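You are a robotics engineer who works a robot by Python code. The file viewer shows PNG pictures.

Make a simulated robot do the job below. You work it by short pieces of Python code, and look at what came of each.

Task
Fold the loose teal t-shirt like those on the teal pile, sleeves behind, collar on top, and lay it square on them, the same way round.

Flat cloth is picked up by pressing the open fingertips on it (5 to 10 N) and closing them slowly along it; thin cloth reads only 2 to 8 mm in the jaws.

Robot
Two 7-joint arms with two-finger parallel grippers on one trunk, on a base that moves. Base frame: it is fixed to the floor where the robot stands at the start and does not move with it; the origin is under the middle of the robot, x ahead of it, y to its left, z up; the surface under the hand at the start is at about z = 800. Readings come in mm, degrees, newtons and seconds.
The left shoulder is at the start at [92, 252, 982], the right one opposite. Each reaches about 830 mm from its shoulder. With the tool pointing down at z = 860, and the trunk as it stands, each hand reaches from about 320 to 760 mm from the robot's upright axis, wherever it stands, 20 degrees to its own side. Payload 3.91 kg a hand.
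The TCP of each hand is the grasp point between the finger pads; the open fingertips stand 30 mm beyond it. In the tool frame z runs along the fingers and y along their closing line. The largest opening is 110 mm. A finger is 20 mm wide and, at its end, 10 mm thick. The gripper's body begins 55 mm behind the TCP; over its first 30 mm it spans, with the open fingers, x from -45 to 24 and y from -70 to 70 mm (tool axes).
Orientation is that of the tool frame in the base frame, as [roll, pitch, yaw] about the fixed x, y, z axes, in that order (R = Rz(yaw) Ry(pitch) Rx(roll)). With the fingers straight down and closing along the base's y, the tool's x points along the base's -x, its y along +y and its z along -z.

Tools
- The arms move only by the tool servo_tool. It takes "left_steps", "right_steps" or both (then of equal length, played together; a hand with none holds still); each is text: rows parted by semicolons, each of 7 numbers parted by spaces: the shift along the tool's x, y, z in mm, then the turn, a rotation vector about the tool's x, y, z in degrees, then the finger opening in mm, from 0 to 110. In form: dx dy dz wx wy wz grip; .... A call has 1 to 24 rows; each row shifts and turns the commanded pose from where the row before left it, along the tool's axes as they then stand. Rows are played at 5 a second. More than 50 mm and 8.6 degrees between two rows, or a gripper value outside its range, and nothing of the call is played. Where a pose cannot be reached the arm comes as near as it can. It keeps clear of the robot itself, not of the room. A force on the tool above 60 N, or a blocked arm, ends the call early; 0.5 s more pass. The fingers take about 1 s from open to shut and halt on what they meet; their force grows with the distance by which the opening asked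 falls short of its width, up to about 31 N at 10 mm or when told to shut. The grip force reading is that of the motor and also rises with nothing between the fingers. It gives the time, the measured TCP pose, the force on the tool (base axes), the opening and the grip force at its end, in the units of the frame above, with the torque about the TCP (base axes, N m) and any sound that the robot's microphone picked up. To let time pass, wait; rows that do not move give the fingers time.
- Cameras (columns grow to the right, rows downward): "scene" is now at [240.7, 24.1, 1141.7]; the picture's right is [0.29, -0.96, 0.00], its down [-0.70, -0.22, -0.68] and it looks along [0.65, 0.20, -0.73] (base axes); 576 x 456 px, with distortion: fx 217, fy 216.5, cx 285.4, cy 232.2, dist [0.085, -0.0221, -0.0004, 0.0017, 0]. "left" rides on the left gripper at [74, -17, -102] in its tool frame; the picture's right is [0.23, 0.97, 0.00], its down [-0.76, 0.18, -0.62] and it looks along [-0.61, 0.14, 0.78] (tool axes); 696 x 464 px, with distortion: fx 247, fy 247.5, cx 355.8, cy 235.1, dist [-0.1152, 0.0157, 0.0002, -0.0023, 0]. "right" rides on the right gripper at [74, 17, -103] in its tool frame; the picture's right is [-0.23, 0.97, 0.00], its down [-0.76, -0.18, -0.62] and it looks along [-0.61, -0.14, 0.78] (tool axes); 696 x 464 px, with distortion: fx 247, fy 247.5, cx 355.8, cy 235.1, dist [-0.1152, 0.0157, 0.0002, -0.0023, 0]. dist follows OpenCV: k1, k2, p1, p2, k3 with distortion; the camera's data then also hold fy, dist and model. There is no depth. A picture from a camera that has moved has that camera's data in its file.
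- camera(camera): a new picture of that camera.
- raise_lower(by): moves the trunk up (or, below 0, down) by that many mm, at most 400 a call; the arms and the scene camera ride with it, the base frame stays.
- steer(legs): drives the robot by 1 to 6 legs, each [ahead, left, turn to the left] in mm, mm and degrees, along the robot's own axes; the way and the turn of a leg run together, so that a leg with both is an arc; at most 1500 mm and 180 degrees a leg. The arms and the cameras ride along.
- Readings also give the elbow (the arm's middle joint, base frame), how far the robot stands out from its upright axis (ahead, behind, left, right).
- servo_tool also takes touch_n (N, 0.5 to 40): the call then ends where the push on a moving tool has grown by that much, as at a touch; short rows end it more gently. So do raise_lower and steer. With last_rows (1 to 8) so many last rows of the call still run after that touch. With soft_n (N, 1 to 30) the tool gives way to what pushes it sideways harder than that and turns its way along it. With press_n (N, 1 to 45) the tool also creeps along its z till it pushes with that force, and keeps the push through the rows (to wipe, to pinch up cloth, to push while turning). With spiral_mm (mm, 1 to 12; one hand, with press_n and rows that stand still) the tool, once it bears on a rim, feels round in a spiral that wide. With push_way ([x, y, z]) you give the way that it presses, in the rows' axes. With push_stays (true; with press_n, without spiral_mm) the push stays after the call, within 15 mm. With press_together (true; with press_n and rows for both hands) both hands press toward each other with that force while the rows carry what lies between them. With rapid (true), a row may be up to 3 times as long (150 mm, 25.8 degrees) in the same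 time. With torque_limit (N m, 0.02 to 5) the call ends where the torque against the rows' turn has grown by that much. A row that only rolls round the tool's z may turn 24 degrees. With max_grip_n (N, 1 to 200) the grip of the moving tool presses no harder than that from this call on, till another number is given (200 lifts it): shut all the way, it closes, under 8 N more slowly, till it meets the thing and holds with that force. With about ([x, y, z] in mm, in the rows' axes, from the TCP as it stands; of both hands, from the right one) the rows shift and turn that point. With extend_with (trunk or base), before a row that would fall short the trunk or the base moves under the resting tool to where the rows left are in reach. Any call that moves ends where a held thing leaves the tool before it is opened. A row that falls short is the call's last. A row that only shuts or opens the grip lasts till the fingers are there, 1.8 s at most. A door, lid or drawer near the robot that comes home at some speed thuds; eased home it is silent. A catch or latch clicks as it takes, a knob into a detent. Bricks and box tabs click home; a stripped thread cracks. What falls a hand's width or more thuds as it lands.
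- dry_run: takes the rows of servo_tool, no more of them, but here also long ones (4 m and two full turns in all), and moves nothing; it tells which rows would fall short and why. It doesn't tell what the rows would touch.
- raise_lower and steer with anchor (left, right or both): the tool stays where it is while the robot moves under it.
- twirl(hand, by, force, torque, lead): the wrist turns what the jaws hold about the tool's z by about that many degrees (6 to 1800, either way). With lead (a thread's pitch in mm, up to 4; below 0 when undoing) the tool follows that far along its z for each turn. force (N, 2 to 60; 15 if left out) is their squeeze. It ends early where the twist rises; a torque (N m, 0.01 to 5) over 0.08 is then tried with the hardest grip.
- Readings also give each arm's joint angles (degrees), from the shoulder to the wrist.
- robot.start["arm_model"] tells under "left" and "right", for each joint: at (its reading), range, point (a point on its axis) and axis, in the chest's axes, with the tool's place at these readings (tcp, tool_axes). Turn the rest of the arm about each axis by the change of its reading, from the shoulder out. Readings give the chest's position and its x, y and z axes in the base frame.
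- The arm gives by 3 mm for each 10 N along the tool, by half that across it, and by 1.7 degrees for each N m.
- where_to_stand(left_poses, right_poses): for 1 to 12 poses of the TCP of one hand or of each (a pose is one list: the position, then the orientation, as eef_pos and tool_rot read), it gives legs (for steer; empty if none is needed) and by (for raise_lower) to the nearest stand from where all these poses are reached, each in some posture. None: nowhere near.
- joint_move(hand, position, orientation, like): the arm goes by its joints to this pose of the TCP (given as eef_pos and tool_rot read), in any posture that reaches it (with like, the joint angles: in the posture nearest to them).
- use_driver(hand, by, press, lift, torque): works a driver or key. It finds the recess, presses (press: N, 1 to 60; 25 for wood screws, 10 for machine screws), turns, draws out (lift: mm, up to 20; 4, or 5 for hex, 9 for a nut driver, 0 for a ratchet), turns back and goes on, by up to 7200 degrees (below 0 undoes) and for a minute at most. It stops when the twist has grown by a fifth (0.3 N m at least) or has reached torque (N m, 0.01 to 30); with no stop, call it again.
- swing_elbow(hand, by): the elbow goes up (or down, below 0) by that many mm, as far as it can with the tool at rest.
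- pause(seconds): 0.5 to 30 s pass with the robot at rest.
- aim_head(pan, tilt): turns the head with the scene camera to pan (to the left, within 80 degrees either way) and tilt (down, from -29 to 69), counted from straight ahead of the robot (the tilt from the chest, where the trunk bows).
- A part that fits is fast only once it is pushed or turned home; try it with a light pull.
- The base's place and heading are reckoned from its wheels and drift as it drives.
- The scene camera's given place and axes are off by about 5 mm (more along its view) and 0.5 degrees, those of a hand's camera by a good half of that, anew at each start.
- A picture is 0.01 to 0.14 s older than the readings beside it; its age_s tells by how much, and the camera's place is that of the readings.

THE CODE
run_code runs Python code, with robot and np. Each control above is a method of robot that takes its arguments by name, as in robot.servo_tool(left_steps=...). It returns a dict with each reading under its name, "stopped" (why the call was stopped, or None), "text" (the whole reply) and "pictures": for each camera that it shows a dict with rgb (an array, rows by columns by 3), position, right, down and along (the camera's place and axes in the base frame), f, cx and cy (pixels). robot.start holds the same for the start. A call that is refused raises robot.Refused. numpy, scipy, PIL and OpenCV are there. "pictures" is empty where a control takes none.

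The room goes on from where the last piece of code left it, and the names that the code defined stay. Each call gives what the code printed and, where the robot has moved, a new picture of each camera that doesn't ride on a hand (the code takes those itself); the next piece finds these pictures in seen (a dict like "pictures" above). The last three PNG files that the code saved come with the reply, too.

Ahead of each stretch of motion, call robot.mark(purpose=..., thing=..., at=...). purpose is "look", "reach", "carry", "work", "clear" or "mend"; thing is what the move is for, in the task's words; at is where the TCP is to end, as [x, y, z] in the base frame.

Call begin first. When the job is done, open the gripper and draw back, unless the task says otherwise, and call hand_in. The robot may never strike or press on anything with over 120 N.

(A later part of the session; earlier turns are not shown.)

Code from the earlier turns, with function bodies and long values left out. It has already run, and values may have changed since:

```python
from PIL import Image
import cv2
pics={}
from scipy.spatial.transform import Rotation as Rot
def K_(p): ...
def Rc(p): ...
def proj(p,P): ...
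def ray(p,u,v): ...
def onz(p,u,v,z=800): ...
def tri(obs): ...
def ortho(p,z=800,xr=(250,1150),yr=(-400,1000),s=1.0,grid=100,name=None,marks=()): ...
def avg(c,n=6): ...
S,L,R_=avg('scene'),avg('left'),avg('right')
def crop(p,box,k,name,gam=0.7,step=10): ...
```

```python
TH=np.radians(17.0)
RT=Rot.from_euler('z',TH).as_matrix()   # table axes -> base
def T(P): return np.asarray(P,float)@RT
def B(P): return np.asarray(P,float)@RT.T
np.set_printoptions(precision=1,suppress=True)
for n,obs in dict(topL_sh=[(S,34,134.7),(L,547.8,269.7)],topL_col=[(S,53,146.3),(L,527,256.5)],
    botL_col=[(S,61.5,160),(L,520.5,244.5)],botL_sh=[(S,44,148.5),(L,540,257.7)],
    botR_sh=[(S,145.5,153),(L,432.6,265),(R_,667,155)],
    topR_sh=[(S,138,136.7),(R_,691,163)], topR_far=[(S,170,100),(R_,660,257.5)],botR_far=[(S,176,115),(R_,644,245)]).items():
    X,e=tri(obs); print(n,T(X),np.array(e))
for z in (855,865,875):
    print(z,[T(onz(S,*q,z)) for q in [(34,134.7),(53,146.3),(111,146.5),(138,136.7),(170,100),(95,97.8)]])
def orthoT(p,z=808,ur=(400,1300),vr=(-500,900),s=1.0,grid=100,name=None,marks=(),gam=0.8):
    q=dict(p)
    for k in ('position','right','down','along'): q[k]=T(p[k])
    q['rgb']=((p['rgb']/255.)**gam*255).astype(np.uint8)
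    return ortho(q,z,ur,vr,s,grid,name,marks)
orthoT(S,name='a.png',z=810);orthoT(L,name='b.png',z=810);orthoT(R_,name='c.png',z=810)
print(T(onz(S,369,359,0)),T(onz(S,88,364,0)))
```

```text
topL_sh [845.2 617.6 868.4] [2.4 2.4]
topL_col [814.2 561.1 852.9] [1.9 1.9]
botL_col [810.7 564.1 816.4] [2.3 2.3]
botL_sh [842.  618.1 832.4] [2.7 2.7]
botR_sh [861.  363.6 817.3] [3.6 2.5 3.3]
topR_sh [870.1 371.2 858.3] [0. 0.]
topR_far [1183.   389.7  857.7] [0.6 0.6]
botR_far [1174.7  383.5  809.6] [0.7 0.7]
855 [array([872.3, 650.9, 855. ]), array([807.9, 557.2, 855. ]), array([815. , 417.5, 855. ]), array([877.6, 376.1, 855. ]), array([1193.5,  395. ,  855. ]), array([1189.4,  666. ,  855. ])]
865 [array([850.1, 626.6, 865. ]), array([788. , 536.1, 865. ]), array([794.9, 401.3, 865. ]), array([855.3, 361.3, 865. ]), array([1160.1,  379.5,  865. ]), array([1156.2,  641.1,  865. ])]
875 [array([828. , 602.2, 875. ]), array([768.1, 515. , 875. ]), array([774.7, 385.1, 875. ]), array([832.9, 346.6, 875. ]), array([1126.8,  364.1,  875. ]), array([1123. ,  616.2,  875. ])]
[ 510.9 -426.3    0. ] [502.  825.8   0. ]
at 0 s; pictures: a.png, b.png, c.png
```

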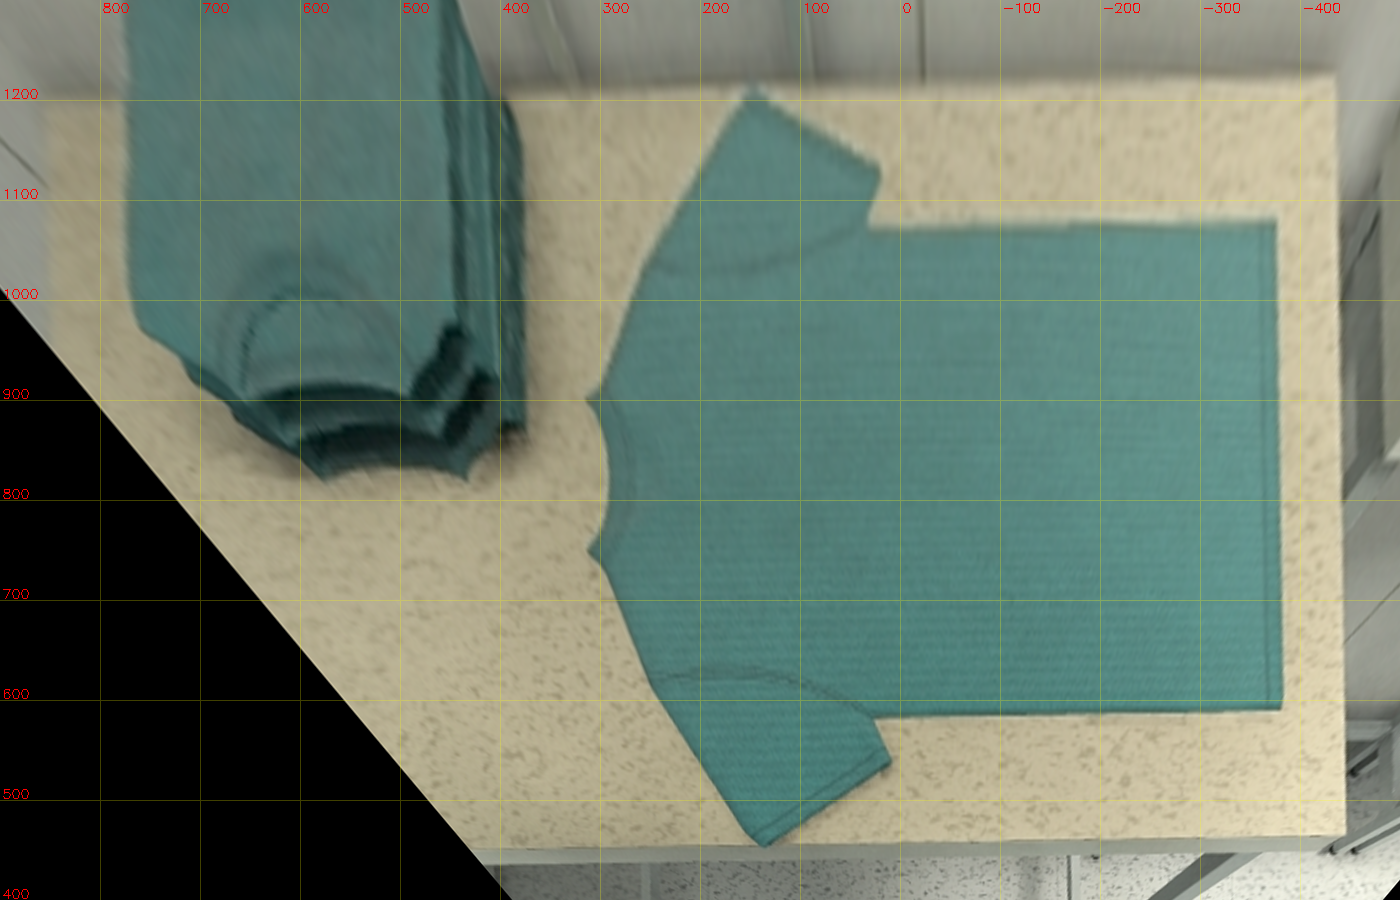

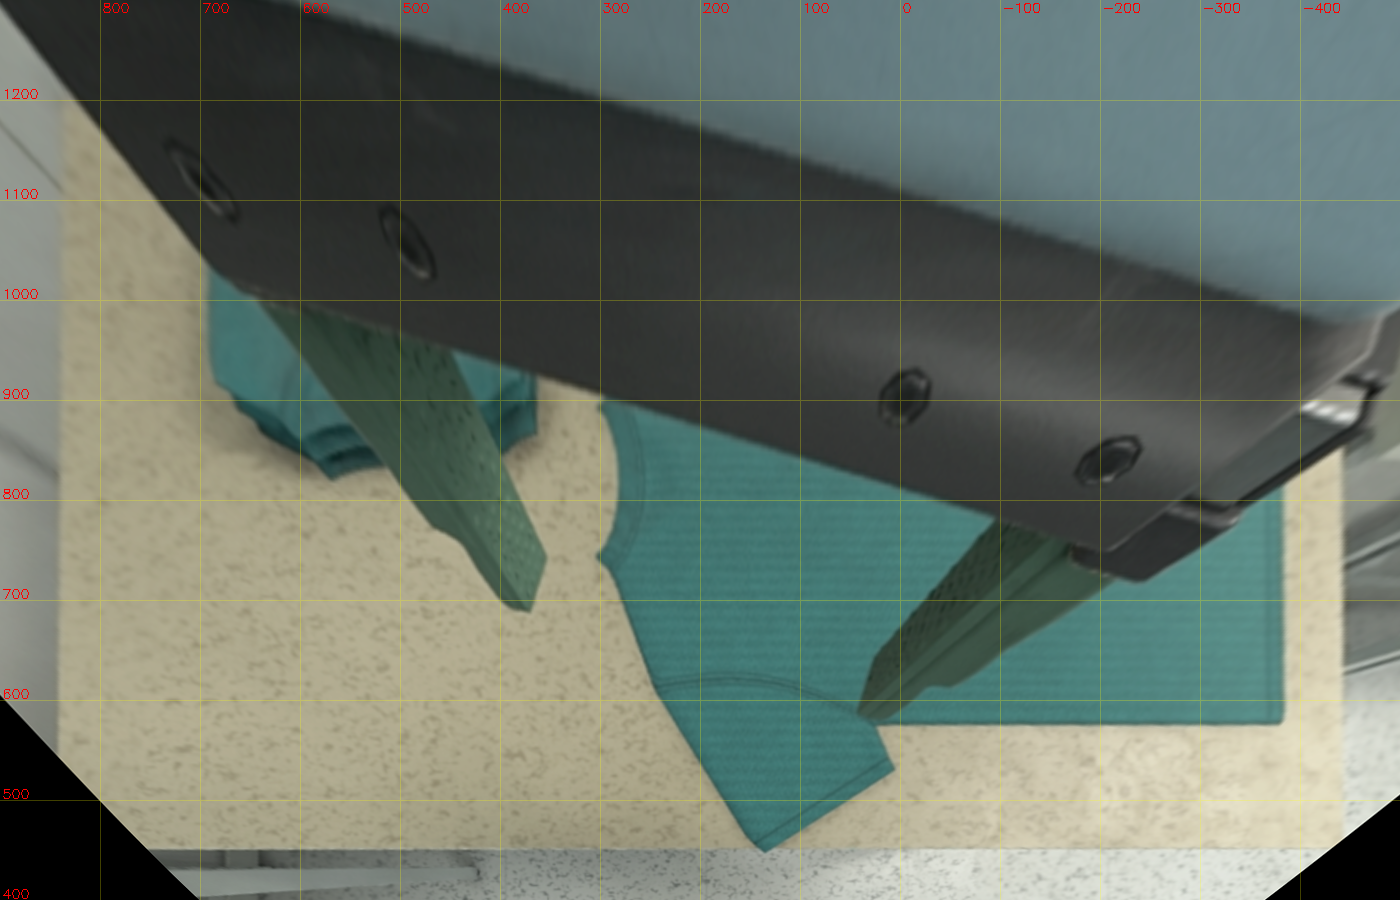

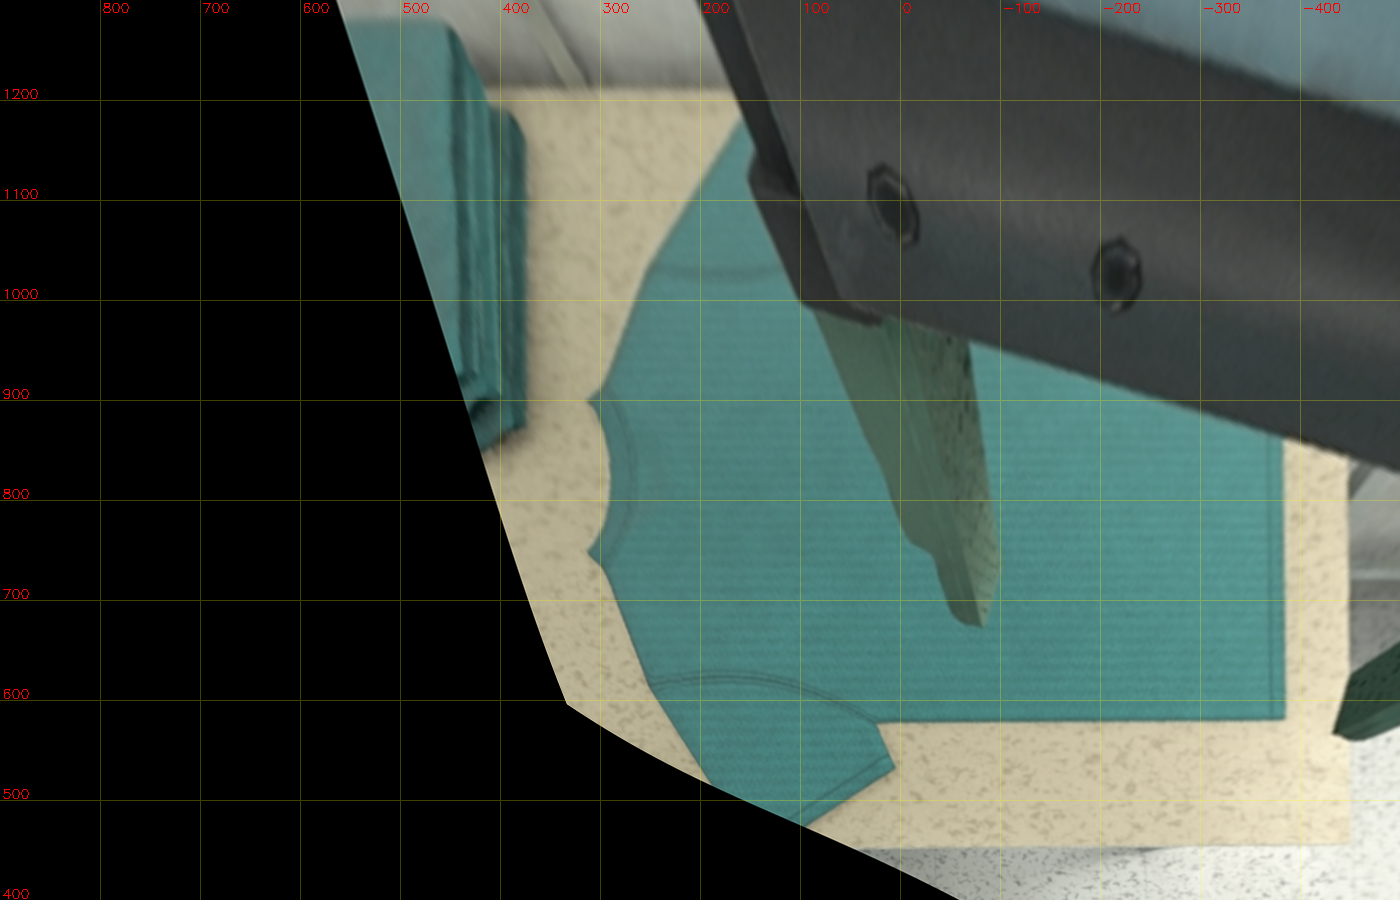

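```python
from scipy.spatial.transform import Slerp
st=dict(robot.start)
def upd(r):
    for k,v in r.items():
        if k!='pictures': st[k]=v
    return r
def pose(h):  # TCP pose in table axes
    return T(st[h+'_eef_pos']), RT.T@Rot.from_euler('xyz',st[h+'_tool_rot'],degrees=True).as_matrix()
def tip(h):
    p,R=pose(h); return p+30*R[:,2]
def Rt(tilt=0,yaw=0,roll=0):
    t=np.radians(tilt)
    R=np.array([[-np.cos(t),0,np.sin(t)],[0,1,0],[-np.sin(t),0,-np.cos(t)]])
    return Rot.from_euler('z',yaw,degrees=True).as_matrix()@Rot.from_euler('x',roll,degrees=True).as_matrix()@R
def mkrows(h,way,start=None):
    # way: list of (tip position, R, grip) in table axes
    p,R=pose(h) if start is None else start
    out=[]
    for t,Rn,g in way:
        pn=np.asarray(t,float)-30*Rn[:,2]
        d=R.T@(pn-p); w=Rot.from_matrix(R.T@Rn).as_rotvec(degrees=True)
        out.append(' '.join(f'{x:.2f}' for x in (*d,*w))+f' {g:.1f}')
        p,R=pn,Rn
    return '; '.join(out)
def here(h,g=None):
    return (tip(h),pose(h)[1],st[h+'_grip_width'] if g is None else g)
from scipy.interpolate import PchipInterpolator, CubicSpline
def spline(keys,n,ts=None,ease=0.5):
    P=np.array([k[0] for k in keys],float)
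    if ts is None:
        ts=np.r_[0,np.cumsum(np.linalg.norm(np.diff(P,axis=0),axis=1)+1e-3)]
    ts=np.asarray(ts,float); ts=(ts-ts[0])/(ts[-1]-ts[0])
    s=np.arange(1,n+1)/n; s=(1-ease)*s+ease*(3*s*s-2*s**3); s=np.clip(s,0,1)
    f=PchipInterpolator(ts,P); sl=Slerp(ts,Rot.from_matrix([k[1] for k in keys]))
    return [(f(x),sl(x).as_matrix(),float(np.interp(x,ts,[k[2] for k in keys]))) for x in s]
def show(r=None):
    if r is not None: print('stopped:',r.get('stopped'),'| t',r.get('time_s'))
    for h in ('left','right'):
        p,R=pose(h)
        print(h,'tip',tip(h),'z',np.round(R[:,2],2).tolist(),'w',st[h+'_grip_width'],'gf',st[h+'_gripper_force'],'F',T(st[h+'_ft_force']),'elb',T(st[h+'_elbow']),'q',st[h+'_joint angles'])
    b=st['robot x, y, heading']; print('base',T([b[0],b[1],0])[:2],b[2]-17,'chest',T(st['chest position']))
    if r is not None:
        known=('left_','right_','time_s','trunk','robot x','stands','chest','head')
        ex=[l for l in r['text'].split('\n') if not l.startswith(known)]
        if ex: print(ex)
def go(l=None,r=None,dry=False,**kw):
    a={}
    if l is not None: a['left_steps']=mkrows('left',l)
    if r is not None: a['right_steps']=mkrows('right',r)
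    if dry:
        x=robot.dry_run(**a); print(x['text']); return x
    x=upd(robot.servo_tool(**a,**kw)); show(x); return x
show()
Z0=810
for tl,umin in ((25,400),(10,370),(0,350)):
  l=[((488,120,900),Rt(25),50),((488,120,Z0+5),Rt(25),50),((488,95,Z0+5),Rt(25),0),((440,95,Z0+50),Rt((25+tl)/2),0),((umin,95,Z0+120),Rt(tl),0),((440,95,Z0+190),Rt(tl/2),0),((550,95,Z0+205),Rt(0),0),((620,95,Z0+180),Rt(-10),0),((750,95,Z0+10),Rt(-10),0)]
  r=[((598,-343,900),Rt(25),50),((598,-343,Z0+5),Rt(25),50),((598,-318,Z0+5),Rt(25),0),((550,-318,Z0+30),Rt((25+tl)/2),0),((umin+90,-318,Z0+55),Rt(tl),0),((500,-318,Z0+80),Rt(tl/2),0),((550,-318,Z0+95),Rt(0),0),((585,-318,Z0+80),Rt(-10),0),((640,-318,Z0+10),Rt(-10),0)]
  print(tl,umin); go(l,r,dry=True)
```

```text
left tip [ 513.6  203.  1087.4] z [0.0, 0.0, -1.0] w 110.0 gf 0.0 F [0. 0. 0.] elb [ 308.9  411.7 1208.1] q [21.5, 132.4, 44.2, 94.2, 133.9, -105.1, 32.8]
right tip [ 492.5 -186.1 1112.2] z [0.0, 0.01, -1.0] w 110.0 gf 0.0 F [0. 0. 0.] elb [ 266.1 -339.7 1188.1] q [164.7, 4.4, -87.9, 53.5, -60.1, 114.9, -123.8]
base [-2.   1.9] -16.9 chest [ 72.2 -22.2 993.6]
25 400
left hand would fall short: row 4, 5, 9 (row 4: joint 4 at its end (1 is at the shoulder); short by 49.0 mm and 0.0 degrees; another posture of the arm reaches the last pose; with extend_with the robot looks for a place from which the rows are in reach)
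right hand would fall short: row 9 (row 9: joint 7 at its end (1 is at the shoulder); short by 53.0 mm and 0.0 degrees; no clear posture reaches the last pose from here; it does with the base 100.0 mm ahead and 0.0 to the left; it does with the tool turned by [9.0, -29.0, 0.0] degrees about the base axes; with extend_with the robot looks for a place from which the rows are in reach)
10 370
left hand would fall short: row 5, 6, 9 (row 5: the arm would meet the robot's body; short by 45.0 mm and 4.0 degrees; another posture of the arm reaches the last pose; with extend_with the robot looks for a place from which the rows are in reach)
right hand would fall short: row 9 (row 9: joint 7 at its end (1 is at the shoulder); short by 53.0 mm and 0.0 degrees; no clear posture reaches the last pose from here; it does with the base 100.0 mm ahead and 0.0 to the left; it does with the tool turned by [9.0, -29.0, 0.0] degrees about the base axes; with extend_with the robot looks for a place from which the rows are in reach)
0 350
left hand would fall short: row 5, 9 (row 5: the arm would meet the robot's body; short by 55.0 mm and 6.0 degrees; another posture of the arm reaches the last pose; with extend_with the robot looks for a place from which the rows are in reach)
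right hand would fall short: row 9 (row 9: joint 7 at its end (1 is at the shoulder); short by 53.0 mm and 0.0 degrees; no clear posture reaches the last pose from here; it does with the base 100.0 mm ahead and 0.0 to the left; it does with the tool turned by [9.0, -29.0, 0.0] degrees about the base axes; with extend_with the robot looks for a place from which the rows are in reach)
at 0 s; pictures: scene
```

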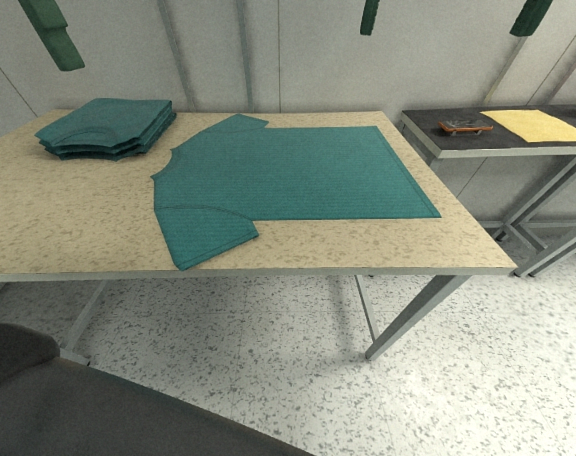

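```python
from scipy.optimize import least_squares
AM=robot.start['arm_model']
def fk(h,q,full=False):
    m=AM[h]; R=np.eye(3); t=np.zeros(3); pts=[]
    for i in range(7):
        a=np.array(m['axis'][i]);a/=np.linalg.norm(a); p=np.array(m['point'][i])
        pts.append(R@p+t)
        Ri=Rot.from_rotvec(a*np.radians(q[i]-m['at'][i])).as_matrix()
        t=R@(p-Ri@p)+t; R=R@Ri
    P=R@np.array(m['tcp'])+t; Q=R@np.array(m['tool_axes']).T
    return (P,Q,pts) if full else (P,Q)
CA0=np.array(robot.start['chest axes']).T
def chest(stand,cz=993.6,cx=78,CA=None):
    u,v,hd=stand; Rz=Rot.from_euler('z',hd,degrees=True).as_matrix()
    return np.array([u,v,0])+Rz@np.array([cx,0,cz]), Rz@(CA0 if CA is None else CA)
c,A=chest((-2,1.9,-16.9))
for h in ('left','right'):
    P,Q=fk(h,st[h+'_joint angles']); print(c+A@P,pose(h)[0]); print(np.round(A@Q,2).tolist(),np.round(pose(h)[1],2).tolist())
def ik(h,tp,R,stand,q0,w=0.02,**kw):
    c,A=chest(stand,**kw); Pt=A.T@(np.asarray(tp,float)-30*R[:,2]-c); Qt=A.T@R
    rg=np.array(AM[h]['range']); lo,hi=rg[:,0]+2,rg[:,1]-2
    q0=np.array(q0,float)
    def f(q):
        P,Q=fk(h,q); return np.r_[P-Pt,4*Rot.from_matrix(Qt.T@Q).as_rotvec(degrees=True),w*(q-q0)]
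    s=least_squares(f,np.clip(q0,lo+.1,hi-.1),bounds=(lo,hi),max_nfev=60)
    e=f(s.x); el=c+A@fk(h,s.x,True)[2][3]
    return s.x,np.linalg.norm(e[:6]),el
rng=np.random.default_rng(0)
stand=(-20,-100,0)
for h,tp,R in (('right',(598,-343,815),Rt(20)),('right',(598,-343,815),Rt(20)@Rot.from_euler('z',180,degrees=True).as_matrix()),('left',(488,120,815),Rt(20))):
    print(h)
    sols=[]
    for k in range(14):
        rg=np.array(AM[h]['range']); q,e,el=ik(h,tp,R,stand,rng.uniform(rg[:,0],rg[:,1]),w=0.005)
        if e<1: sols.append((el[2],q,el))
    for z,q,el in sorted(sols,key=lambda x:x[0]): print('  ',q.round(),el.round())
```

```text
[ 513.9  205.3 1117.5] [ 513.6  202.9 1117.4]
[[-0.96, 0.29, 0.0], [0.29, 0.96, 0.0], [-0.0, 0.0, -1.0]] [[-0.96, 0.29, 0.0], [0.29, 0.96, 0.0], [0.0, 0.0, -1.0]]
[ 493.4 -184.1 1142.4] [ 492.5 -186.2 1142.2]
[[-0.96, 0.28, 0.0], [0.28, 0.96, 0.01], [-0.0, 0.01, -1.0]] [[-0.96, 0.28, 0.0], [0.28, 0.96, 0.01], [0.0, 0.01, -1.0]]
right
   [  94.   32.  -35.  102.   49. -113.   40.] [ 334. -511.  845.]
   [ 102.   39.  -49.  102.   59. -104.   46.] [ 331. -544.  887.]
   [ 108.   42.  -58.  102. -116.   99. -131.] [ 329. -557.  913.]
   [ -21.  140.   52.  102.  -86.   59. -123.] [ 311. -550. 1110.]
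   [ -14.  145.   41.  102.  -79.   51. -124.] [ 307. -527. 1145.]
   [ -14.  145.   41.  102.  -79.   51. -124.] [ 307. -527. 1145.]
   [-14. 145.  41. 102. 101. -51.  56.] [ 307. -527. 1145.]
right
   [  94.   32.  -35.  102. -131.  113.   40.] [ 334. -511.  845.]
   [  94.   32.  -35.  102. -131.  113.   40.] [ 334. -511.  845.]
   [ 100.   37.  -45.  102.   56. -107. -135.] [ 332. -536.  875.]
   [ -44.  133.   84.  102.   80.  -78. -124.] [ 320. -575. 1019.]
   [-31. 135.  66. 102. -93.  68.  57.] [ 315. -566. 1069.]
   [ 168.   33. -142.  102.  -77.   49.   55.] [ 306. -519. 1154.]
left
   [  96.   43.  -45.  126.   63. -113.   63.] [305. 365. 868.]
   [ 111.   51.  -64.  126.   71. -100.   69.] [300. 393. 933.]
   [-64. 128. 110. 126.  72. -97.  70.] [298. 398. 950.]
   [118.  53. -72. 126.  73. -96.  70.] [298. 399. 956.]
   [ 126.   54.  -81.  126. -105.   91. -108.] [295. 402. 982.]
   [ 159.   50. -120.  126.  -96.   69. -104.] [ 281.  390. 1093.]
   [-18. 131.  57. 126.  85. -67.  76.] [ 279.  385. 1105.]
   [ -12.  134.   49.  126.  -93.   61. -104.] [ 275.  374. 1131.]
   [ -0. 145.  33. 126.  94. -46.  76.] [ 263.  329. 1192.]
at 0 s; pictures: none, as the robot has not moved
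```

```python
def Rb(zdir,xdir):
    z=np.array(zdir,float);z/=np.linalg.norm(z);x=np.array(xdir,float);x-=z*(x@z);x/=np.linalg.norm(x)
    return RT.T@np.array([x,np.cross(z,x),z]).T
for z in (850,800,750,650):
  for zd,xd in (((-.5,-1,0),(0,0,1)),((-.5,-1,0),(0,0,-1)),((-.3,-1,-.6),(0,0,-1))):
    R=Rb(zd,xd)
    way=[(T((450,100,z+50)),R,0)]+[(T((x,0,z)),R,0) for x in range(340,-20,-20)]
    x=robot.dry_run(left_steps=mkrows('left',way)); print(z,zd,xd,x['text'][:230])
print([(i+2,x) for i,x in enumerate(range(340,-20,-20))])
```

```text
850 (-0.5, -1, 0) (0, 0, 1) left hand would fall short: row 1, 2, 3, 4, 5, 6, 7, 8, 9, 10, 11, 12, 13, 14, 15, 16, 17, 18, 19 (row 1: joint 1, 5 at its end (1 is at the shoulder); short by 23.0 mm and 9.0 degrees; no clear posture reaches the last pose from 
850 (-0.5, -1, 0) (0, 0, -1) left hand would fall short: row 1, 2, 3, 4, 5, 6, 7, 8, 9, 10, 11, 12, 13, 14, 15, 16, 17, 18, 19 (row 1: joint 1, 5 at its end (1 is at the shoulder); short by 32.0 mm and 16.0 degrees; no clear posture reaches the last pose from
850 (-0.3, -1, -0.6) (0, 0, -1) left hand would fall short: row 6, 7, 8, 9, 10, 11, 12, 13, 14, 15, 16, 17, 18, 19 (row 6: joint 4 at its end (1 is at the shoulder); short by 22.0 mm and 0.0 degrees; no clear posture reaches the last pose from here; it does with
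800 (-0.5, -1, 0) (0, 0, 1) left hand would fall short: row 1, 2, 3, 4, 5, 6, 7, 8, 9, 10, 11, 12, 13, 14, 15, 16, 17, 18, 19 (row 1: joint 1, 5 at its end (1 is at the shoulder); short by 27.0 mm and 10.0 degrees; no clear posture reaches the last pose from
800 (-0.5, -1, 0) (0, 0, -1) left hand would fall short: row 1, 2, 3, 4, 5, 6, 7, 8, 9, 10, 11, 12, 13, 14, 15, 16, 17, 18, 19 (row 1: joint 1, 5 at its end (1 is at the shoulder); short by 44.0 mm and 18.0 degrees; no clear posture reaches the last pose from
800 (-0.3, -1, -0.6) (0, 0, -1) left hand would fall short: row 6, 7, 8, 9, 10, 11, 12, 13, 14, 15, 16, 17, 18, 19 (row 6: joint 4 at its end (1 is at the shoulder); short by 12.0 mm and 0.0 degrees; no clear posture reaches the last pose from here; it does with
750 (-0.5, -1, 0) (0, 0, 1) left hand would fall short: row 1, 2, 3, 4, 5, 6, 7, 8, 9, 10, 11, 12, 13, 14, 15, 16, 17, 18, 19 (row 1: joint 1, 5 at its end (1 is at the shoulder); short by 40.0 mm and 12.0 degrees; no clear posture reaches the last pose from
750 (-0.5, -1, 0) (0, 0, -1) left hand would fall short: row 1, 2, 3, 4, 5, 6, 7, 8, 9, 10, 11, 12, 13, 14, 15, 16, 17, 18, 19 (row 1: joint 1, 5 at its end (1 is at the shoulder); short by 57.0 mm and 21.0 degrees; no clear posture reaches the last pose from
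750 (-0.3, -1, -0.6) (0, 0, -1) left hand would fall short: row 7, 8, 9, 10, 11, 12, 13, 14, 15, 16, 17, 18, 19 (row 7: joint 4 at its end (1 is at the shoulder); short by 11.0 mm and 0.0 degrees; no clear posture reaches the last pose from here; it does with th
650 (-0.5, -1, 0) (0, 0, 1) left hand would fall short: row 1, 2, 3, 4, 5, 6, 7, 8, 9, 10, 11, 12, 13, 14, 15, 16, 17, 18, 19 (row 1: joint 1, 5 at its end (1 is at the shoulder); short by 66.0 mm and 15.0 degrees; the last pose is in reach with the trunk mo
650 (-0.5, -1, 0) (0, 0, -1) left hand would fall short: row 1, 2, 3, 4, 5, 6, 7, 8, 9, 10, 11, 12, 13, 14, 15, 16, 17, 18, 19 (row 1: joint 1, 5 at its end (1 is at the shoulder); short by 98.0 mm and 29.0 degrees; the last pose is in reach with the trunk mo
650 (-0.3, -1, -0.6) (0, 0, -1) left hand would fall short: row 11, 12, 13, 14, 15, 16, 17, 18, 19 (row 11: joint 1, 2, 4 at its end (1 is at the shoulder); short by 4.0 mm and 0.0 degrees; the last pose is in reach with the trunk moved by 100.0 mm; with extend_
[(2, 340), (3, 320), (4, 300), (5, 280), (6, 260), (7, 240), (8, 220), (9, 200), (10, 180), (11, 160), (12, 140), (13, 120), (14, 100), (15, 80), (16, 60), (17, 40), (18, 20), (19, 0)]
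at 0 s; pictures: scene
```

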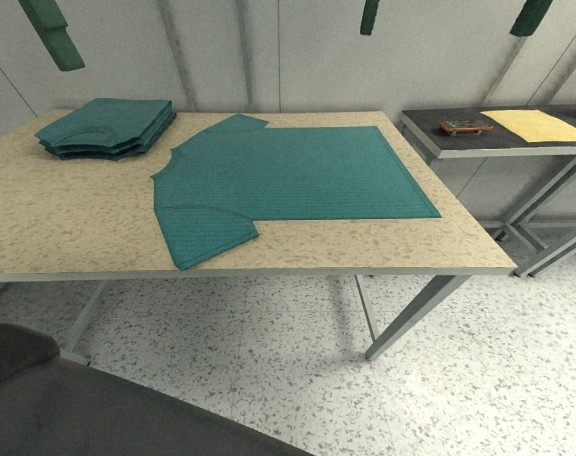

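```python
import re
for z in (880,820,780,740):
  for zd in ((-.8,-.6,-.6),(-.7,-.4,-.7),(-.8,-.8,-.5),(-.6,-.6,-.8)):
    R=Rb(zd,(-1,0,-1))
    way=[(T((400,100,z+50)),R,0)]+[(T((x,30,z)),R,0) for x in range(340,-20,-20)]
    x=robot.dry_run(left_steps=mkrows('left',way)); m=re.search(r'\(row (\d+): ([^;]*); ([^;]*)',x['text'])
    print(z,zd,(380-20*int(m.group(1)),m.group(2),m.group(3)) if m else x['text'])
```

```text
880 (-0.8, -0.6, -0.6) (200, "the arm would meet the robot's body", 'short by 12.0 mm and 0.0 degrees')
880 (-0.7, -0.4, -0.7) (340, 'joint 2 at its end (1 is at the shoulder)', 'short by 9.0 mm and 0.0 degrees')
880 (-0.8, -0.8, -0.5) (200, "the arm would meet the robot's body", 'short by 12.0 mm and 0.0 degrees')
880 (-0.6, -0.6, -0.8) (200, "the arm would meet the robot's body", 'short by 21.0 mm and 0.0 degrees')
820 (-0.8, -0.6, -0.6) (160, 'joint 4 at its end (1 is at the shoulder)', 'short by 9.0 mm and 0.0 degrees')
820 (-0.7, -0.4, -0.7) (340, 'joint 2 at its end (1 is at the shoulder)', 'short by 8.0 mm and 0.0 degrees')
820 (-0.8, -0.8, -0.5) (160, 'joint 4 at its end (1 is at the shoulder)', 'short by 22.0 mm and 0.0 degrees')
820 (-0.6, -0.6, -0.8) (200, 'joint 4 at its end (1 is at the shoulder)', 'short by 10.0 mm and 0.0 degrees')
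780 (-0.8, -0.6, -0.6) (140, 'joint 4 at its end (1 is at the shoulder)', 'short by 15.0 mm and 0.0 degrees')
780 (-0.7, -0.4, -0.7) (340, 'joint 2 at its end (1 is at the shoulder)', 'short by 11.0 mm and 0.0 degrees')
780 (-0.8, -0.8, -0.5) (160, 'joint 4 at its end (1 is at the shoulder)', 'short by 6.0 mm and 0.0 degrees')
780 (-0.6, -0.6, -0.8) (200, 'joint 4 at its end (1 is at the shoulder)', 'short by 5.0 mm and 0.0 degrees')
740 (-0.8, -0.6, -0.6) (120, 'joint 2, 4 at its end (1 is at the shoulder)', 'short by 14.0 mm and 0.0 degrees')
740 (-0.7, -0.4, -0.7) (340, 'joint 1, 2 at its end (1 is at the shoulder)', 'short by 13.0 mm and 0.0 degrees')
740 (-0.8, -0.8, -0.5) (120, 'joint 4 at its end (1 is at the shoulder)', 'short by 19.0 mm and 0.0 degrees')
740 (-0.6, -0.6, -0.8) (180, 'joint 2, 4 at its end (1 is at the shoulder)', 'short by 11.0 mm and 0.0 degrees')
at 0 s; pictures: scene
```

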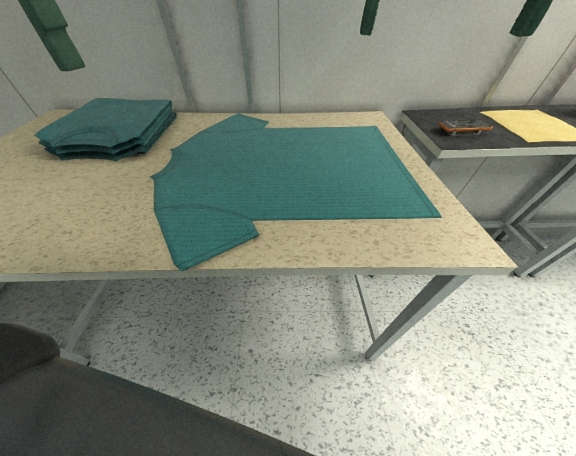

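```python
def leg_to(u,v,hd):
    x,y,h=st['robot x, y, heading']; d=B((u,v,0))[:2]-np.array([x,y]); dh=hd+17-h
    a=np.radians(h+dh/2); loc=np.array([[np.cos(a),np.sin(a)],[-np.sin(a),np.cos(a)]])@d
    t=np.radians(dh)/2
    if abs(t)>1e-4: loc*=t/np.sin(t)
    return [float(loc[0]),float(loc[1]),float(dh)]
FL=Rot.from_euler('z',180,degrees=True).as_matrix()
def chk(h,way,stand,q0=None,**kw):
    q=np.array(st[h+'_joint angles'] if q0 is None else q0,float)
    for t,R,g in way:
        q,e,el=ik(h,t,R,stand,q,**kw); print('  ',h[0],np.array(t).round(),'err',round(e,1),q.round(),el.round())
    return q
lg=leg_to(-80,-105,0); print(lg)
robot.mark(purpose='reach',thing='loose teal t-shirt, near sleeve and hem corner',at=B((488,120,840)).tolist())
r=upd(robot.steer(legs=[lg])); show(r)
r=upd(robot.aim_head(pan=0,tilt=52)); show(r)
S1=avg('scene'); print({k:v for k,v in S1.items() if k!='rgb'})
L1=avg('left');R1=avg('right')
orthoT(S1,name='a.png',z=810);orthoT(L1,name='b.png',z=810);orthoT(R1,name='c.png',z=810)
```

```text
[-61.63156585210113, -117.60006237508792, 16.9]
stopped: None | t 2.1
left tip [ 357.3  240.5 1087.2] z [0.0, 0.0, -1.0] w 110.0 gf 0.1 F [-0.   0.3  0.1] elb [ 101.7  380.8 1208. ] q [21.5, 132.4, 44.2, 94.2, 133.9, -105.1, 32.8]
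right tip [ 449.4 -138.1 1112.5] z [-0.0, 0.01, -1.0] w 110.0 gf 0.0 F [-0.1  0.   0.1] elb [ 277.2 -351.4 1188. ] q [164.7, 4.4, -87.9, 53.5, -60.1, 114.9, -123.8]
base [ -77.  -104.4] -0.1999999999999993 chest [  -0.5 -102.5  993.6]
stopped: None | t 3.3
left tip [ 357.1  240.3 1087.3] z [0.0, 0.0, -1.0] w 110.0 gf 0.0 F [0.2 0.3 0.3] elb [ 101.4  379.9 1207.9] q [21.5, 132.4, 44.2, 94.2, 133.9, -105.1, 32.8]
right tip [ 449.3 -138.4 1112.4] z [-0.0, 0.01, -1.0] w 110.0 gf 0.1 F [-0.1  0.1  0. ] elb [ 277.2 -351.4 1188. ] q [164.7, 4.4, -87.9, 53.5, -60.1, 114.9, -123.8]
base [ -77.  -104.5] -0.1999999999999993 chest [  -0.6 -102.8  993.6]
{'position': array([ 186.6,  -51. , 1134.9]), 'right': array([ 0.3, -1. ,  0. ]), 'down': array([-0.8, -0.2, -0.6]), 'along': array([ 0.6,  0.2, -0.8]), 'f': 217.0, 'cx': 285.4, 'cy': 232.2, 'fy': 216.5, 'dist': array([ 0.1, -0. , -0. ,  0. ,  0. ]), 'model': 'radial', 'age_s': 0.046}
at 3 s; pictures: scene, a.png, b.png, c.png
```

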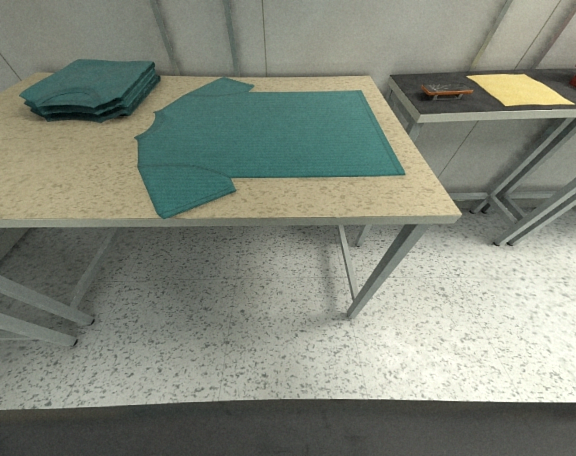

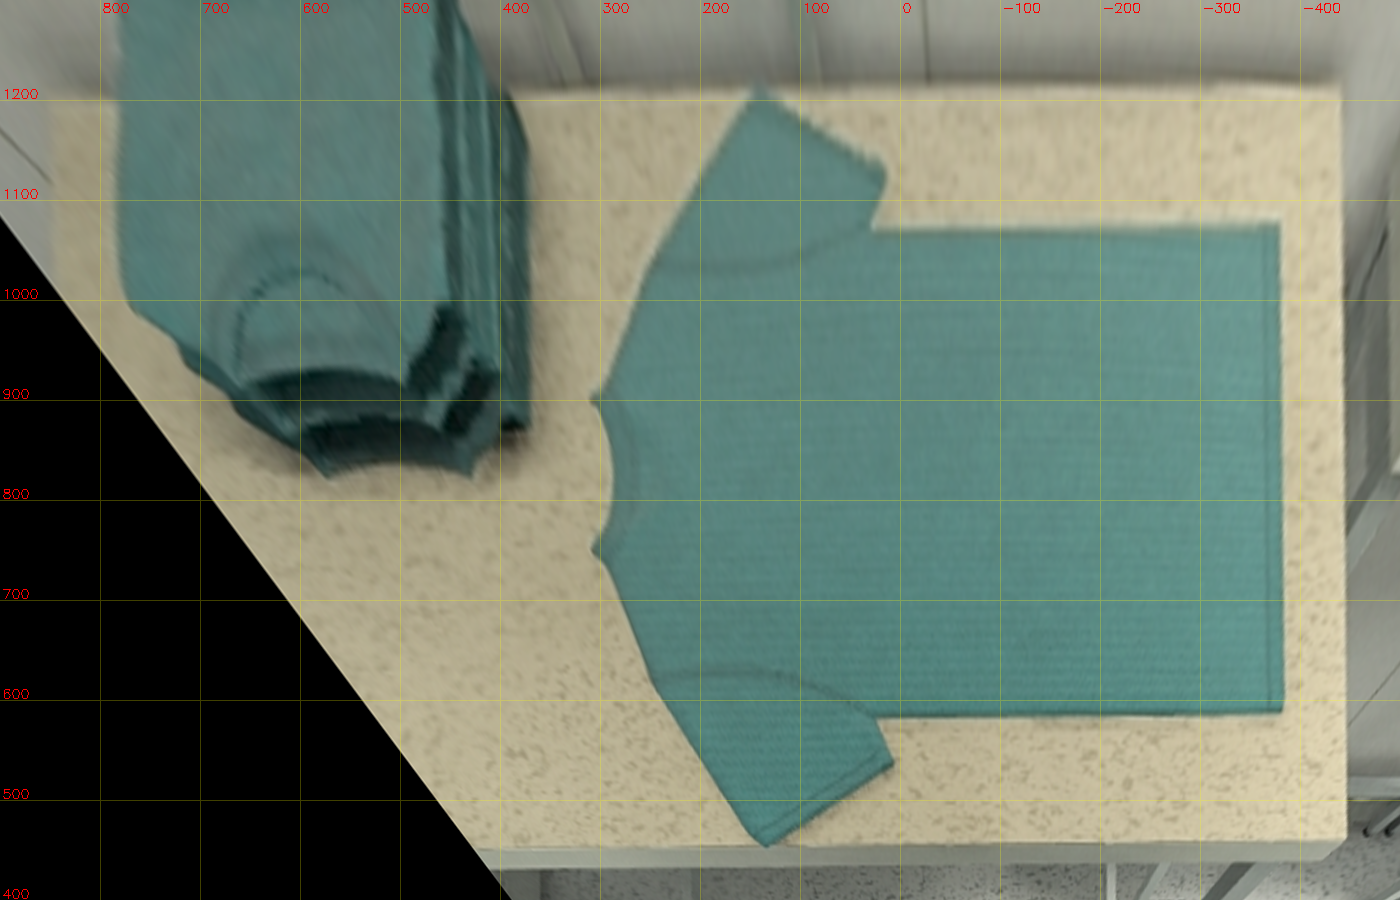

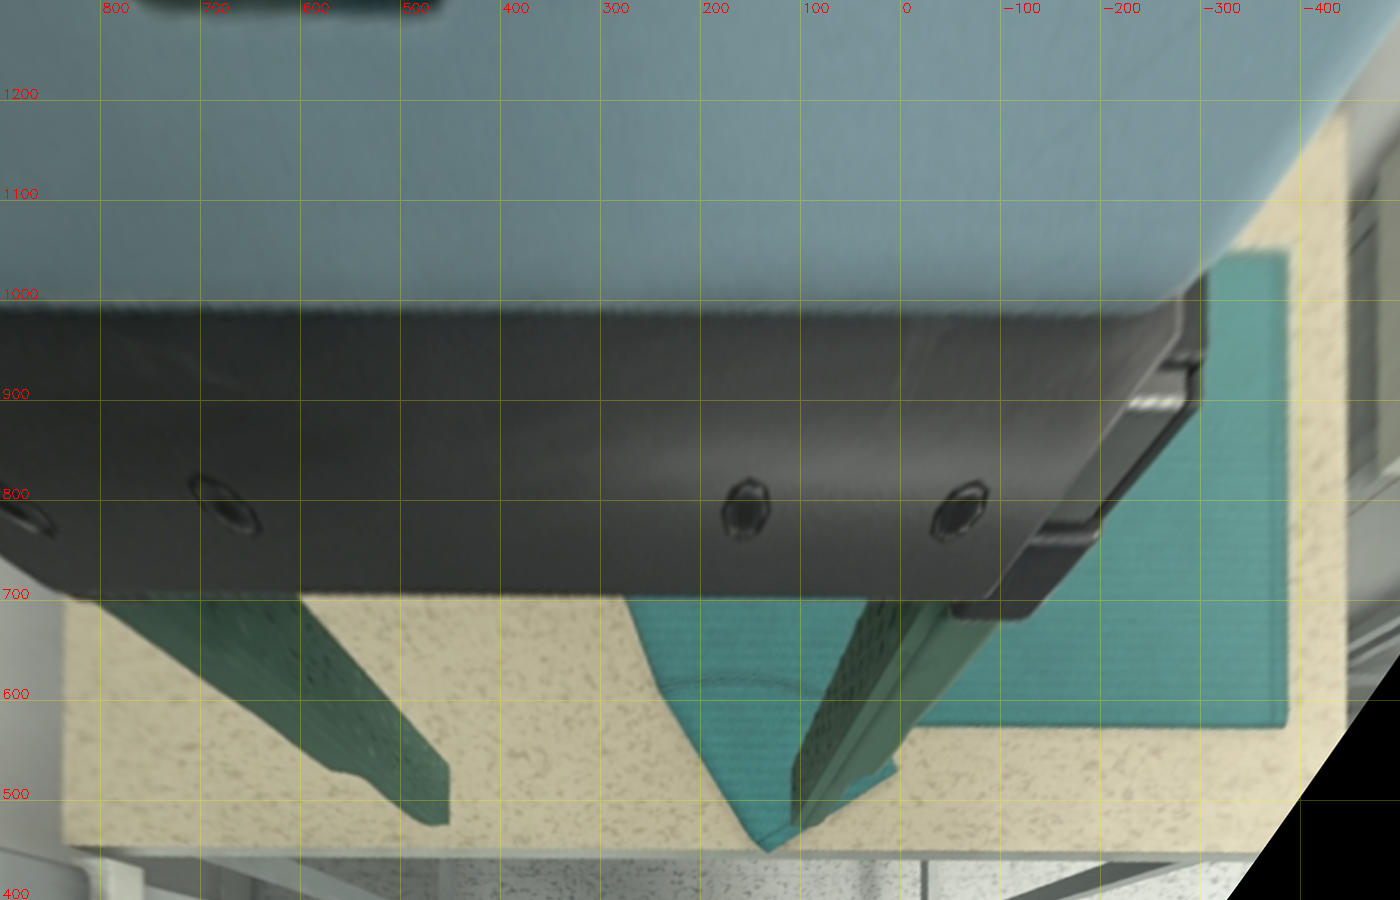

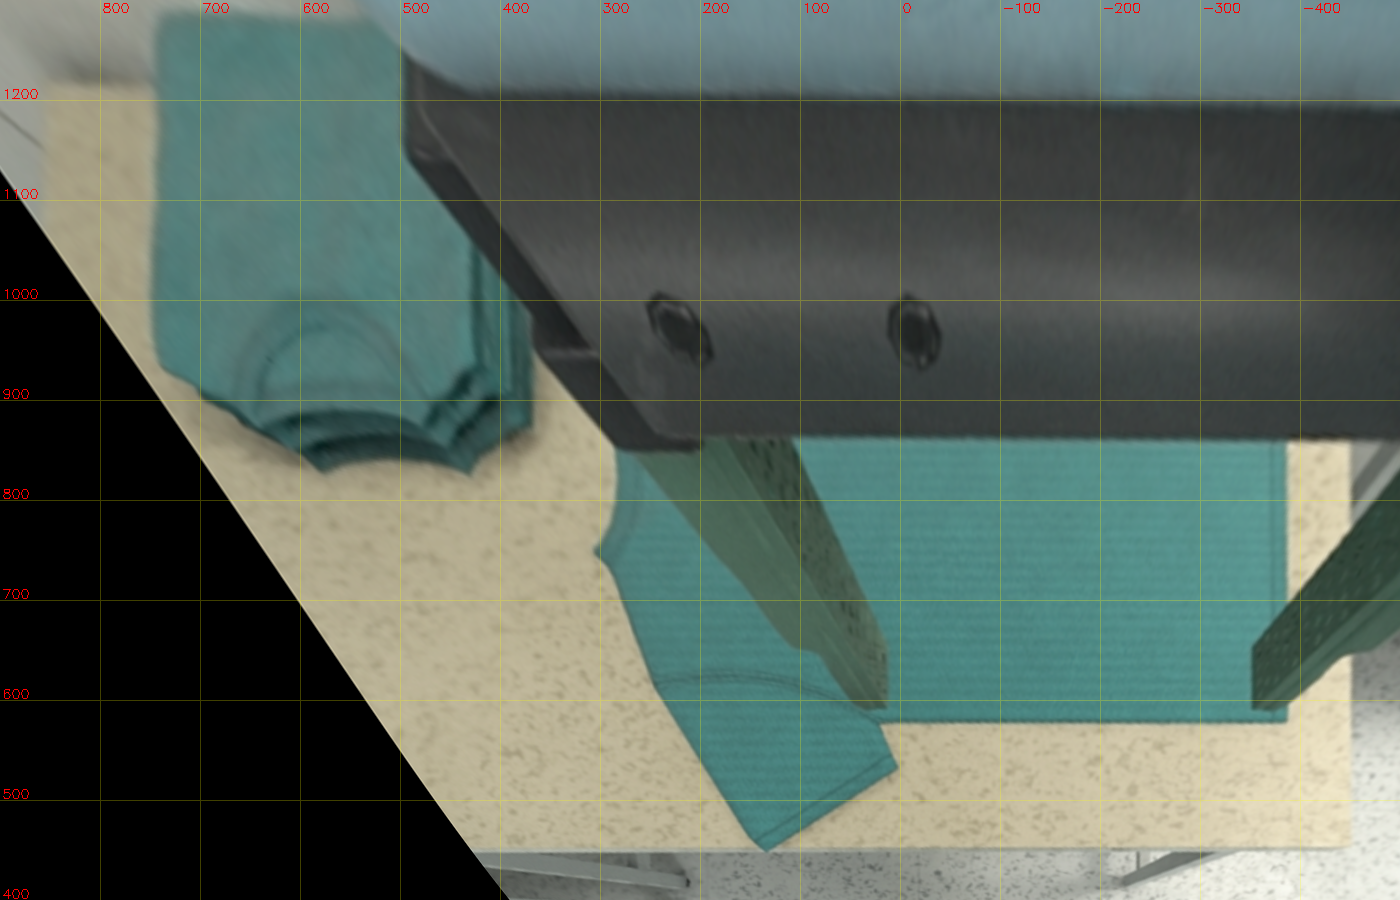

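```python
lk=[here('left'),((440,160,960),Rt(12),70),((490,118,850),Rt(25),50)]
rk=[here('right'),((535,-260,985),Rt(12)@Rot.from_euler('z',90,degrees=True).as_matrix(),70),((602,-343,850),Rt(25)@FL,50)]
la=spline(lk,24,ts=[0,.5,1],ease=0.1); ra=spline(rk,24,ts=[0,.5,1],ease=0.1)
def maxstep(h,way):
    a=np.array([[float(x) for x in r.split()] for r in mkrows(h,way).split(';')])
    return np.linalg.norm(a[:,:3],axis=1).max().round(1),np.linalg.norm(a[:,3:6],axis=1).max().round(1)
print(maxstep('left',la),maxstep('right',ra))
l=la[3::4]+[((490,93,815),Rt(25),0),((400,93,840),Rt(20),0),((315,93,880),Rt(15),0),((340,93,950),Rt(10),0),((420,93,1000),Rt(5),0),((500,93,1015),Rt(0),0),((600,93,990),Rt(-10),0)]
r=ra[3::4]+[((602,-318,815),Rt(25)@FL,0),((510,-318,830),Rt(20)@FL,0),((420,-318,850),Rt(15)@FL,0),((430,-318,880),Rt(10)@FL,0),((460,-318,895),Rt(5)@FL,0),((500,-318,900),Rt(0)@FL,0),((550,-318,890),Rt(-10)@FL,0)]
go(l,r,dry=True)
chk('left',l,(-77,-104,0));chk('right',r,(-77,-104,0))
```

```text
(np.float64(14.7), np.float64(1.1)) (np.float64(16.5), np.float64(7.9))
left hand would fall short: row 12, 13 (row 12: joint 2 at its end (1 is at the shoulder); short by 23.0 mm and 1.0 degrees; no clear posture reaches the last pose from here; it does with the base 100.0 mm ahead and 0.0 to the left; it does with the tool turned by [9.0, -29.0, 0.0] degrees about the base axes; with extend_with the robot looks for a place from which the rows are in reach)
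   l [ 387.  210. 1045.] err 0.0 [ 17. 134.  44. 100. 131. -94.  37.] [ 118.  375. 1205.]
   l [ 415.  183. 1002.] err 0.0 [ 13. 135.  44. 104. 127. -84.  41.] [ 139.  367. 1203.]
   l [440. 160. 960.] err 0.0 [  8. 137.  43. 108. 121. -73.  46.] [ 159.  358. 1199.]
   l [461. 142. 920.] err 0.0 [  4. 140.  42. 112. 114. -64.  53.] [ 178.  349. 1195.]
   l [478. 127. 883.] err 0.0 [  1. 142.  40. 115. 105. -56.  60.] [ 197.  337. 1190.]
   l [490. 118. 850.] err 0.0 [ -3. 144.  38. 117.  95. -49.  70.] [ 214.  328. 1183.]
   l [490  93 815] err 0.0 [-12. 145.  44. 117.  86. -52.  78.] [ 244.  322. 1154.]
   l [400  93 840] err 0.0 [ -3. 140.  46. 131.  93. -58.  81.] [ 204.  346. 1176.]
   l [315  93 880] err 0.0 [  7. 135.  51. 141. 108. -65.  81.] [ 157.  367. 1191.]
   l [340  93 950] err 0.0 [  8. 136.  57. 126. 122. -76.  67.] [ 154.  362. 1199.]
   l [ 420   93 1000] err 0.0 [  1. 144.  59. 101. 128. -86.  52.] [ 195.  322. 1204.]
   l [ 500   93 1015] err 23.1 [ -25.  145.   90.   81.  111. -105.   50.] [ 273.  314. 1118.]
   l [600  93 990] err 96.9 [ -32.  145.   90.   71.  108. -100.   40.] [ 287.  314. 1087.]
   r [ 478. -181. 1073.] err 0.0 [163.  15. -93.  66. -61. 105. -97.] [ 283. -411. 1176.]
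   r [ 507. -223. 1030.] err 0.0 [162.  22. -99.  75. -65.  96. -69.] [ 280. -454. 1163.]
   r [ 535. -260.  985.] err 0.0 [ 161.   27. -105.   80.  -69.   89.  -40.] [ 278. -479. 1151.]
   r [ 560. -293.  939.] err 0.0 [ 159.   33. -110.   85.  -74.   78.  -10.] [ 273. -512. 1130.]
   r [ 583. -321.  893.] err 0.0 [ 156.   36. -114.   88.  -81.   69.   20.] [ 270. -531. 1111.]
   r [ 602. -343.  850.] err 0.0 [ 153.   38. -118.   90.  -89.   63.   51.] [ 274. -538. 1093.]
   r [ 602 -318  815] err 0.0 [ 150.   35. -119.   90.  -92.   60.   57.] [ 288. -523. 1082.]
   r [ 510 -318  830] err 0.0 [ 157.   42. -119.  109.  -90.   66.   65.] [ 253. -559. 1102.]
   r [ 420 -318  850] err 0.0 [ 164.   48. -118.  123.  -84.   73.   71.] [ 219. -586. 1116.]
   r [ 430 -318  880] err 0.0 [ 164.   46. -116.  115.  -75.   78.   64.] [ 224. -576. 1125.]
   r [ 460 -318  895] err 0.0 [ 162.   41. -114.  103.  -69.   82.   56.] [ 243. -555. 1127.]
   r [ 500 -318  900] err 0.0 [ 158.   35. -113.   88.  -65.   87.   47.] [ 270. -524. 1121.]
   r [ 550 -318  890] err 0.0 [ 150.   23. -112.   59.  -60.   98.   33.] [ 314. -459. 1094.]
at 3 s; pictures: scene
```

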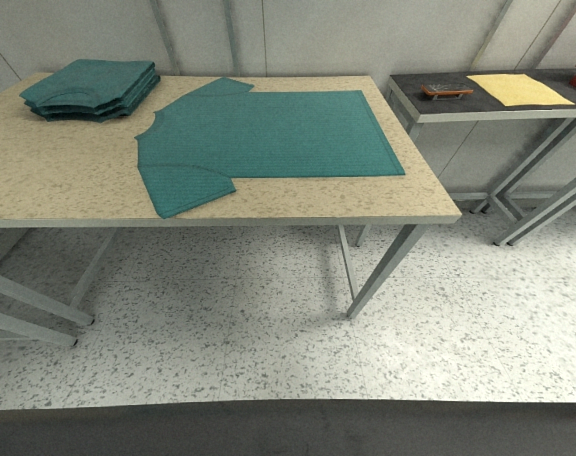

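```python
stand=(-77,-104.5,-0.2)
q0=np.array(st['left_joint angles'])
for seed in ([150,45,-110,117,90,-65,70],[125,50,-85,117,80,-80,70]):
    q1,e,el=ik('left',(490,118,870),Rt(25),stand,seed); print(q1.round(),e,el)
    c,A=chest(stand)
    for s in np.linspace(0,1,9):
        P,Q,pts=fk('left',q0+s*(q1-q0),True); print('   ',(c+A@(P+30*Q[:,2])).round(),np.round(A@Q[:,2],2).tolist(),(c+A@pts[3]).round())
    chk('left',l[5:],stand,q1)
```

```text
[ 157.   49. -111.  116.   86.  -73.   68.] 0.000851678138847164 [ 232.1  377.6 1094.3]
    [ 359.  239. 1087.] [0.0, 0.0, -1.0] [ 102.  379. 1207.]
    [ 342.  335. 1065.] [0.12, -0.06, -0.99] [  40.  423. 1169.]
    [ 334.  392. 1011.] [0.19, -0.15, -0.97] [   7.  456. 1109.]
    [349. 398. 945.] [0.23, -0.25, -0.94] [  10.  475. 1044.]
    [386. 358. 891.] [0.24, -0.32, -0.92] [ 45. 480. 993.]
    [428. 286. 862.] [0.24, -0.35, -0.91] [101. 471. 970.]
    [459. 207. 854.] [0.25, -0.3, -0.92] [162. 449. 982.]
    [477. 144. 859.] [0.31, -0.18, -0.93] [ 210.  417. 1026.]
    [490. 118. 870.] [0.42, -0.0, -0.91] [ 232.  378. 1094.]
   l [490. 118. 850.] err 0.0 [ 155.   49. -113.  117.   83.  -71.   69.] [ 235.  378. 1087.]
   l [490  93 815] err 0.0 [ 151.   45. -114.  117.   78.  -69.   75.] [ 257.  361. 1077.]
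   l [400  93 840] err 0.0 [ 158.   50. -111.  132.   87.  -76.   81.] [ 227.  382. 1094.]
   l [315  93 880] err 0.0 [ 166.   53. -106.  141.  102.  -81.   86.] [ 197.  395. 1117.]
   l [340  93 950] err 0.0 [168.  50. -99. 126. 115. -90.  75.] [ 200.  382. 1134.]
   l [ 420   93 1000] err 0.0 [165.  41. -99. 101. 117. -98.  60.] [ 233.  342. 1148.]
   l [ 500   93 1015] err 0.0 [ 161.   29. -101.   74.  117. -104.   45.] [ 274.  284. 1147.]
   l [600  93 990] err 15.6 [ 151.   -1. -142.   11.  147. -113.    9.] [ 330.  121. 1098.]
[134.  51. -83. 116.  77. -89.  65.] 0.0012309495125373516 [ 250.6  384.5 1016.4]
    [ 359.  239. 1087.] [0.0, 0.0, -1.0] [ 102.  379. 1207.]
    [ 343.  330. 1066.] [0.09, -0.03, -1.0] [  49.  421. 1170.]
    [ 331.  389. 1017.] [0.14, -0.08, -0.99] [  18.  453. 1115.]
    [338. 408. 955.] [0.17, -0.15, -0.97] [  16.  473. 1054.]
    [365. 386. 899.] [0.18, -0.2, -0.96] [ 41. 480. 999.]
    [405. 332. 862.] [0.19, -0.22, -0.96] [ 89. 473. 963.]
    [444. 259. 848.] [0.22, -0.19, -0.96] [148. 454. 953.]
    [473. 183. 854.] [0.3, -0.11, -0.95] [206. 423. 972.]
    [490. 118. 870.] [0.42, -0.0, -0.91] [ 251.  384. 1016.]
   l [490. 118. 850.] err 0.0 [132.  51. -85. 117.  75. -87.  66.] [ 250.  386. 1008.]
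   l [490  93 815] err 0.0 [129.  47. -87. 117.  70. -85.  71.] [265. 371. 994.]
   l [400  93 840] err 0.0 [133.  52. -84. 132.  81. -92.  79.] [ 246.  389. 1011.]
   l [315  93 880] err 0.0 [141.  53. -78. 141.  98. -97.  88.] [ 233.  396. 1041.]
   l [340  93 950] err 0.0 [ 146.   49.  -74.  126.  109. -104.   81.] [ 241.  380. 1069.]
   l [ 420   93 1000] err 0.0 [ 148.   40.  -76.  101.  108. -111.   66.] [ 270.  339. 1087.]
   l [ 500   93 1015] err 0.0 [ 151.   30.  -83.   74.  106. -113.   49.] [ 295.  285. 1107.]
   l [600  93 990] err 15.6 [ 151.   -1. -141.   11.  146. -113.    9.] [ 330.  121. 1098.]
at 3 s; pictures: none, as the robot has not moved
```

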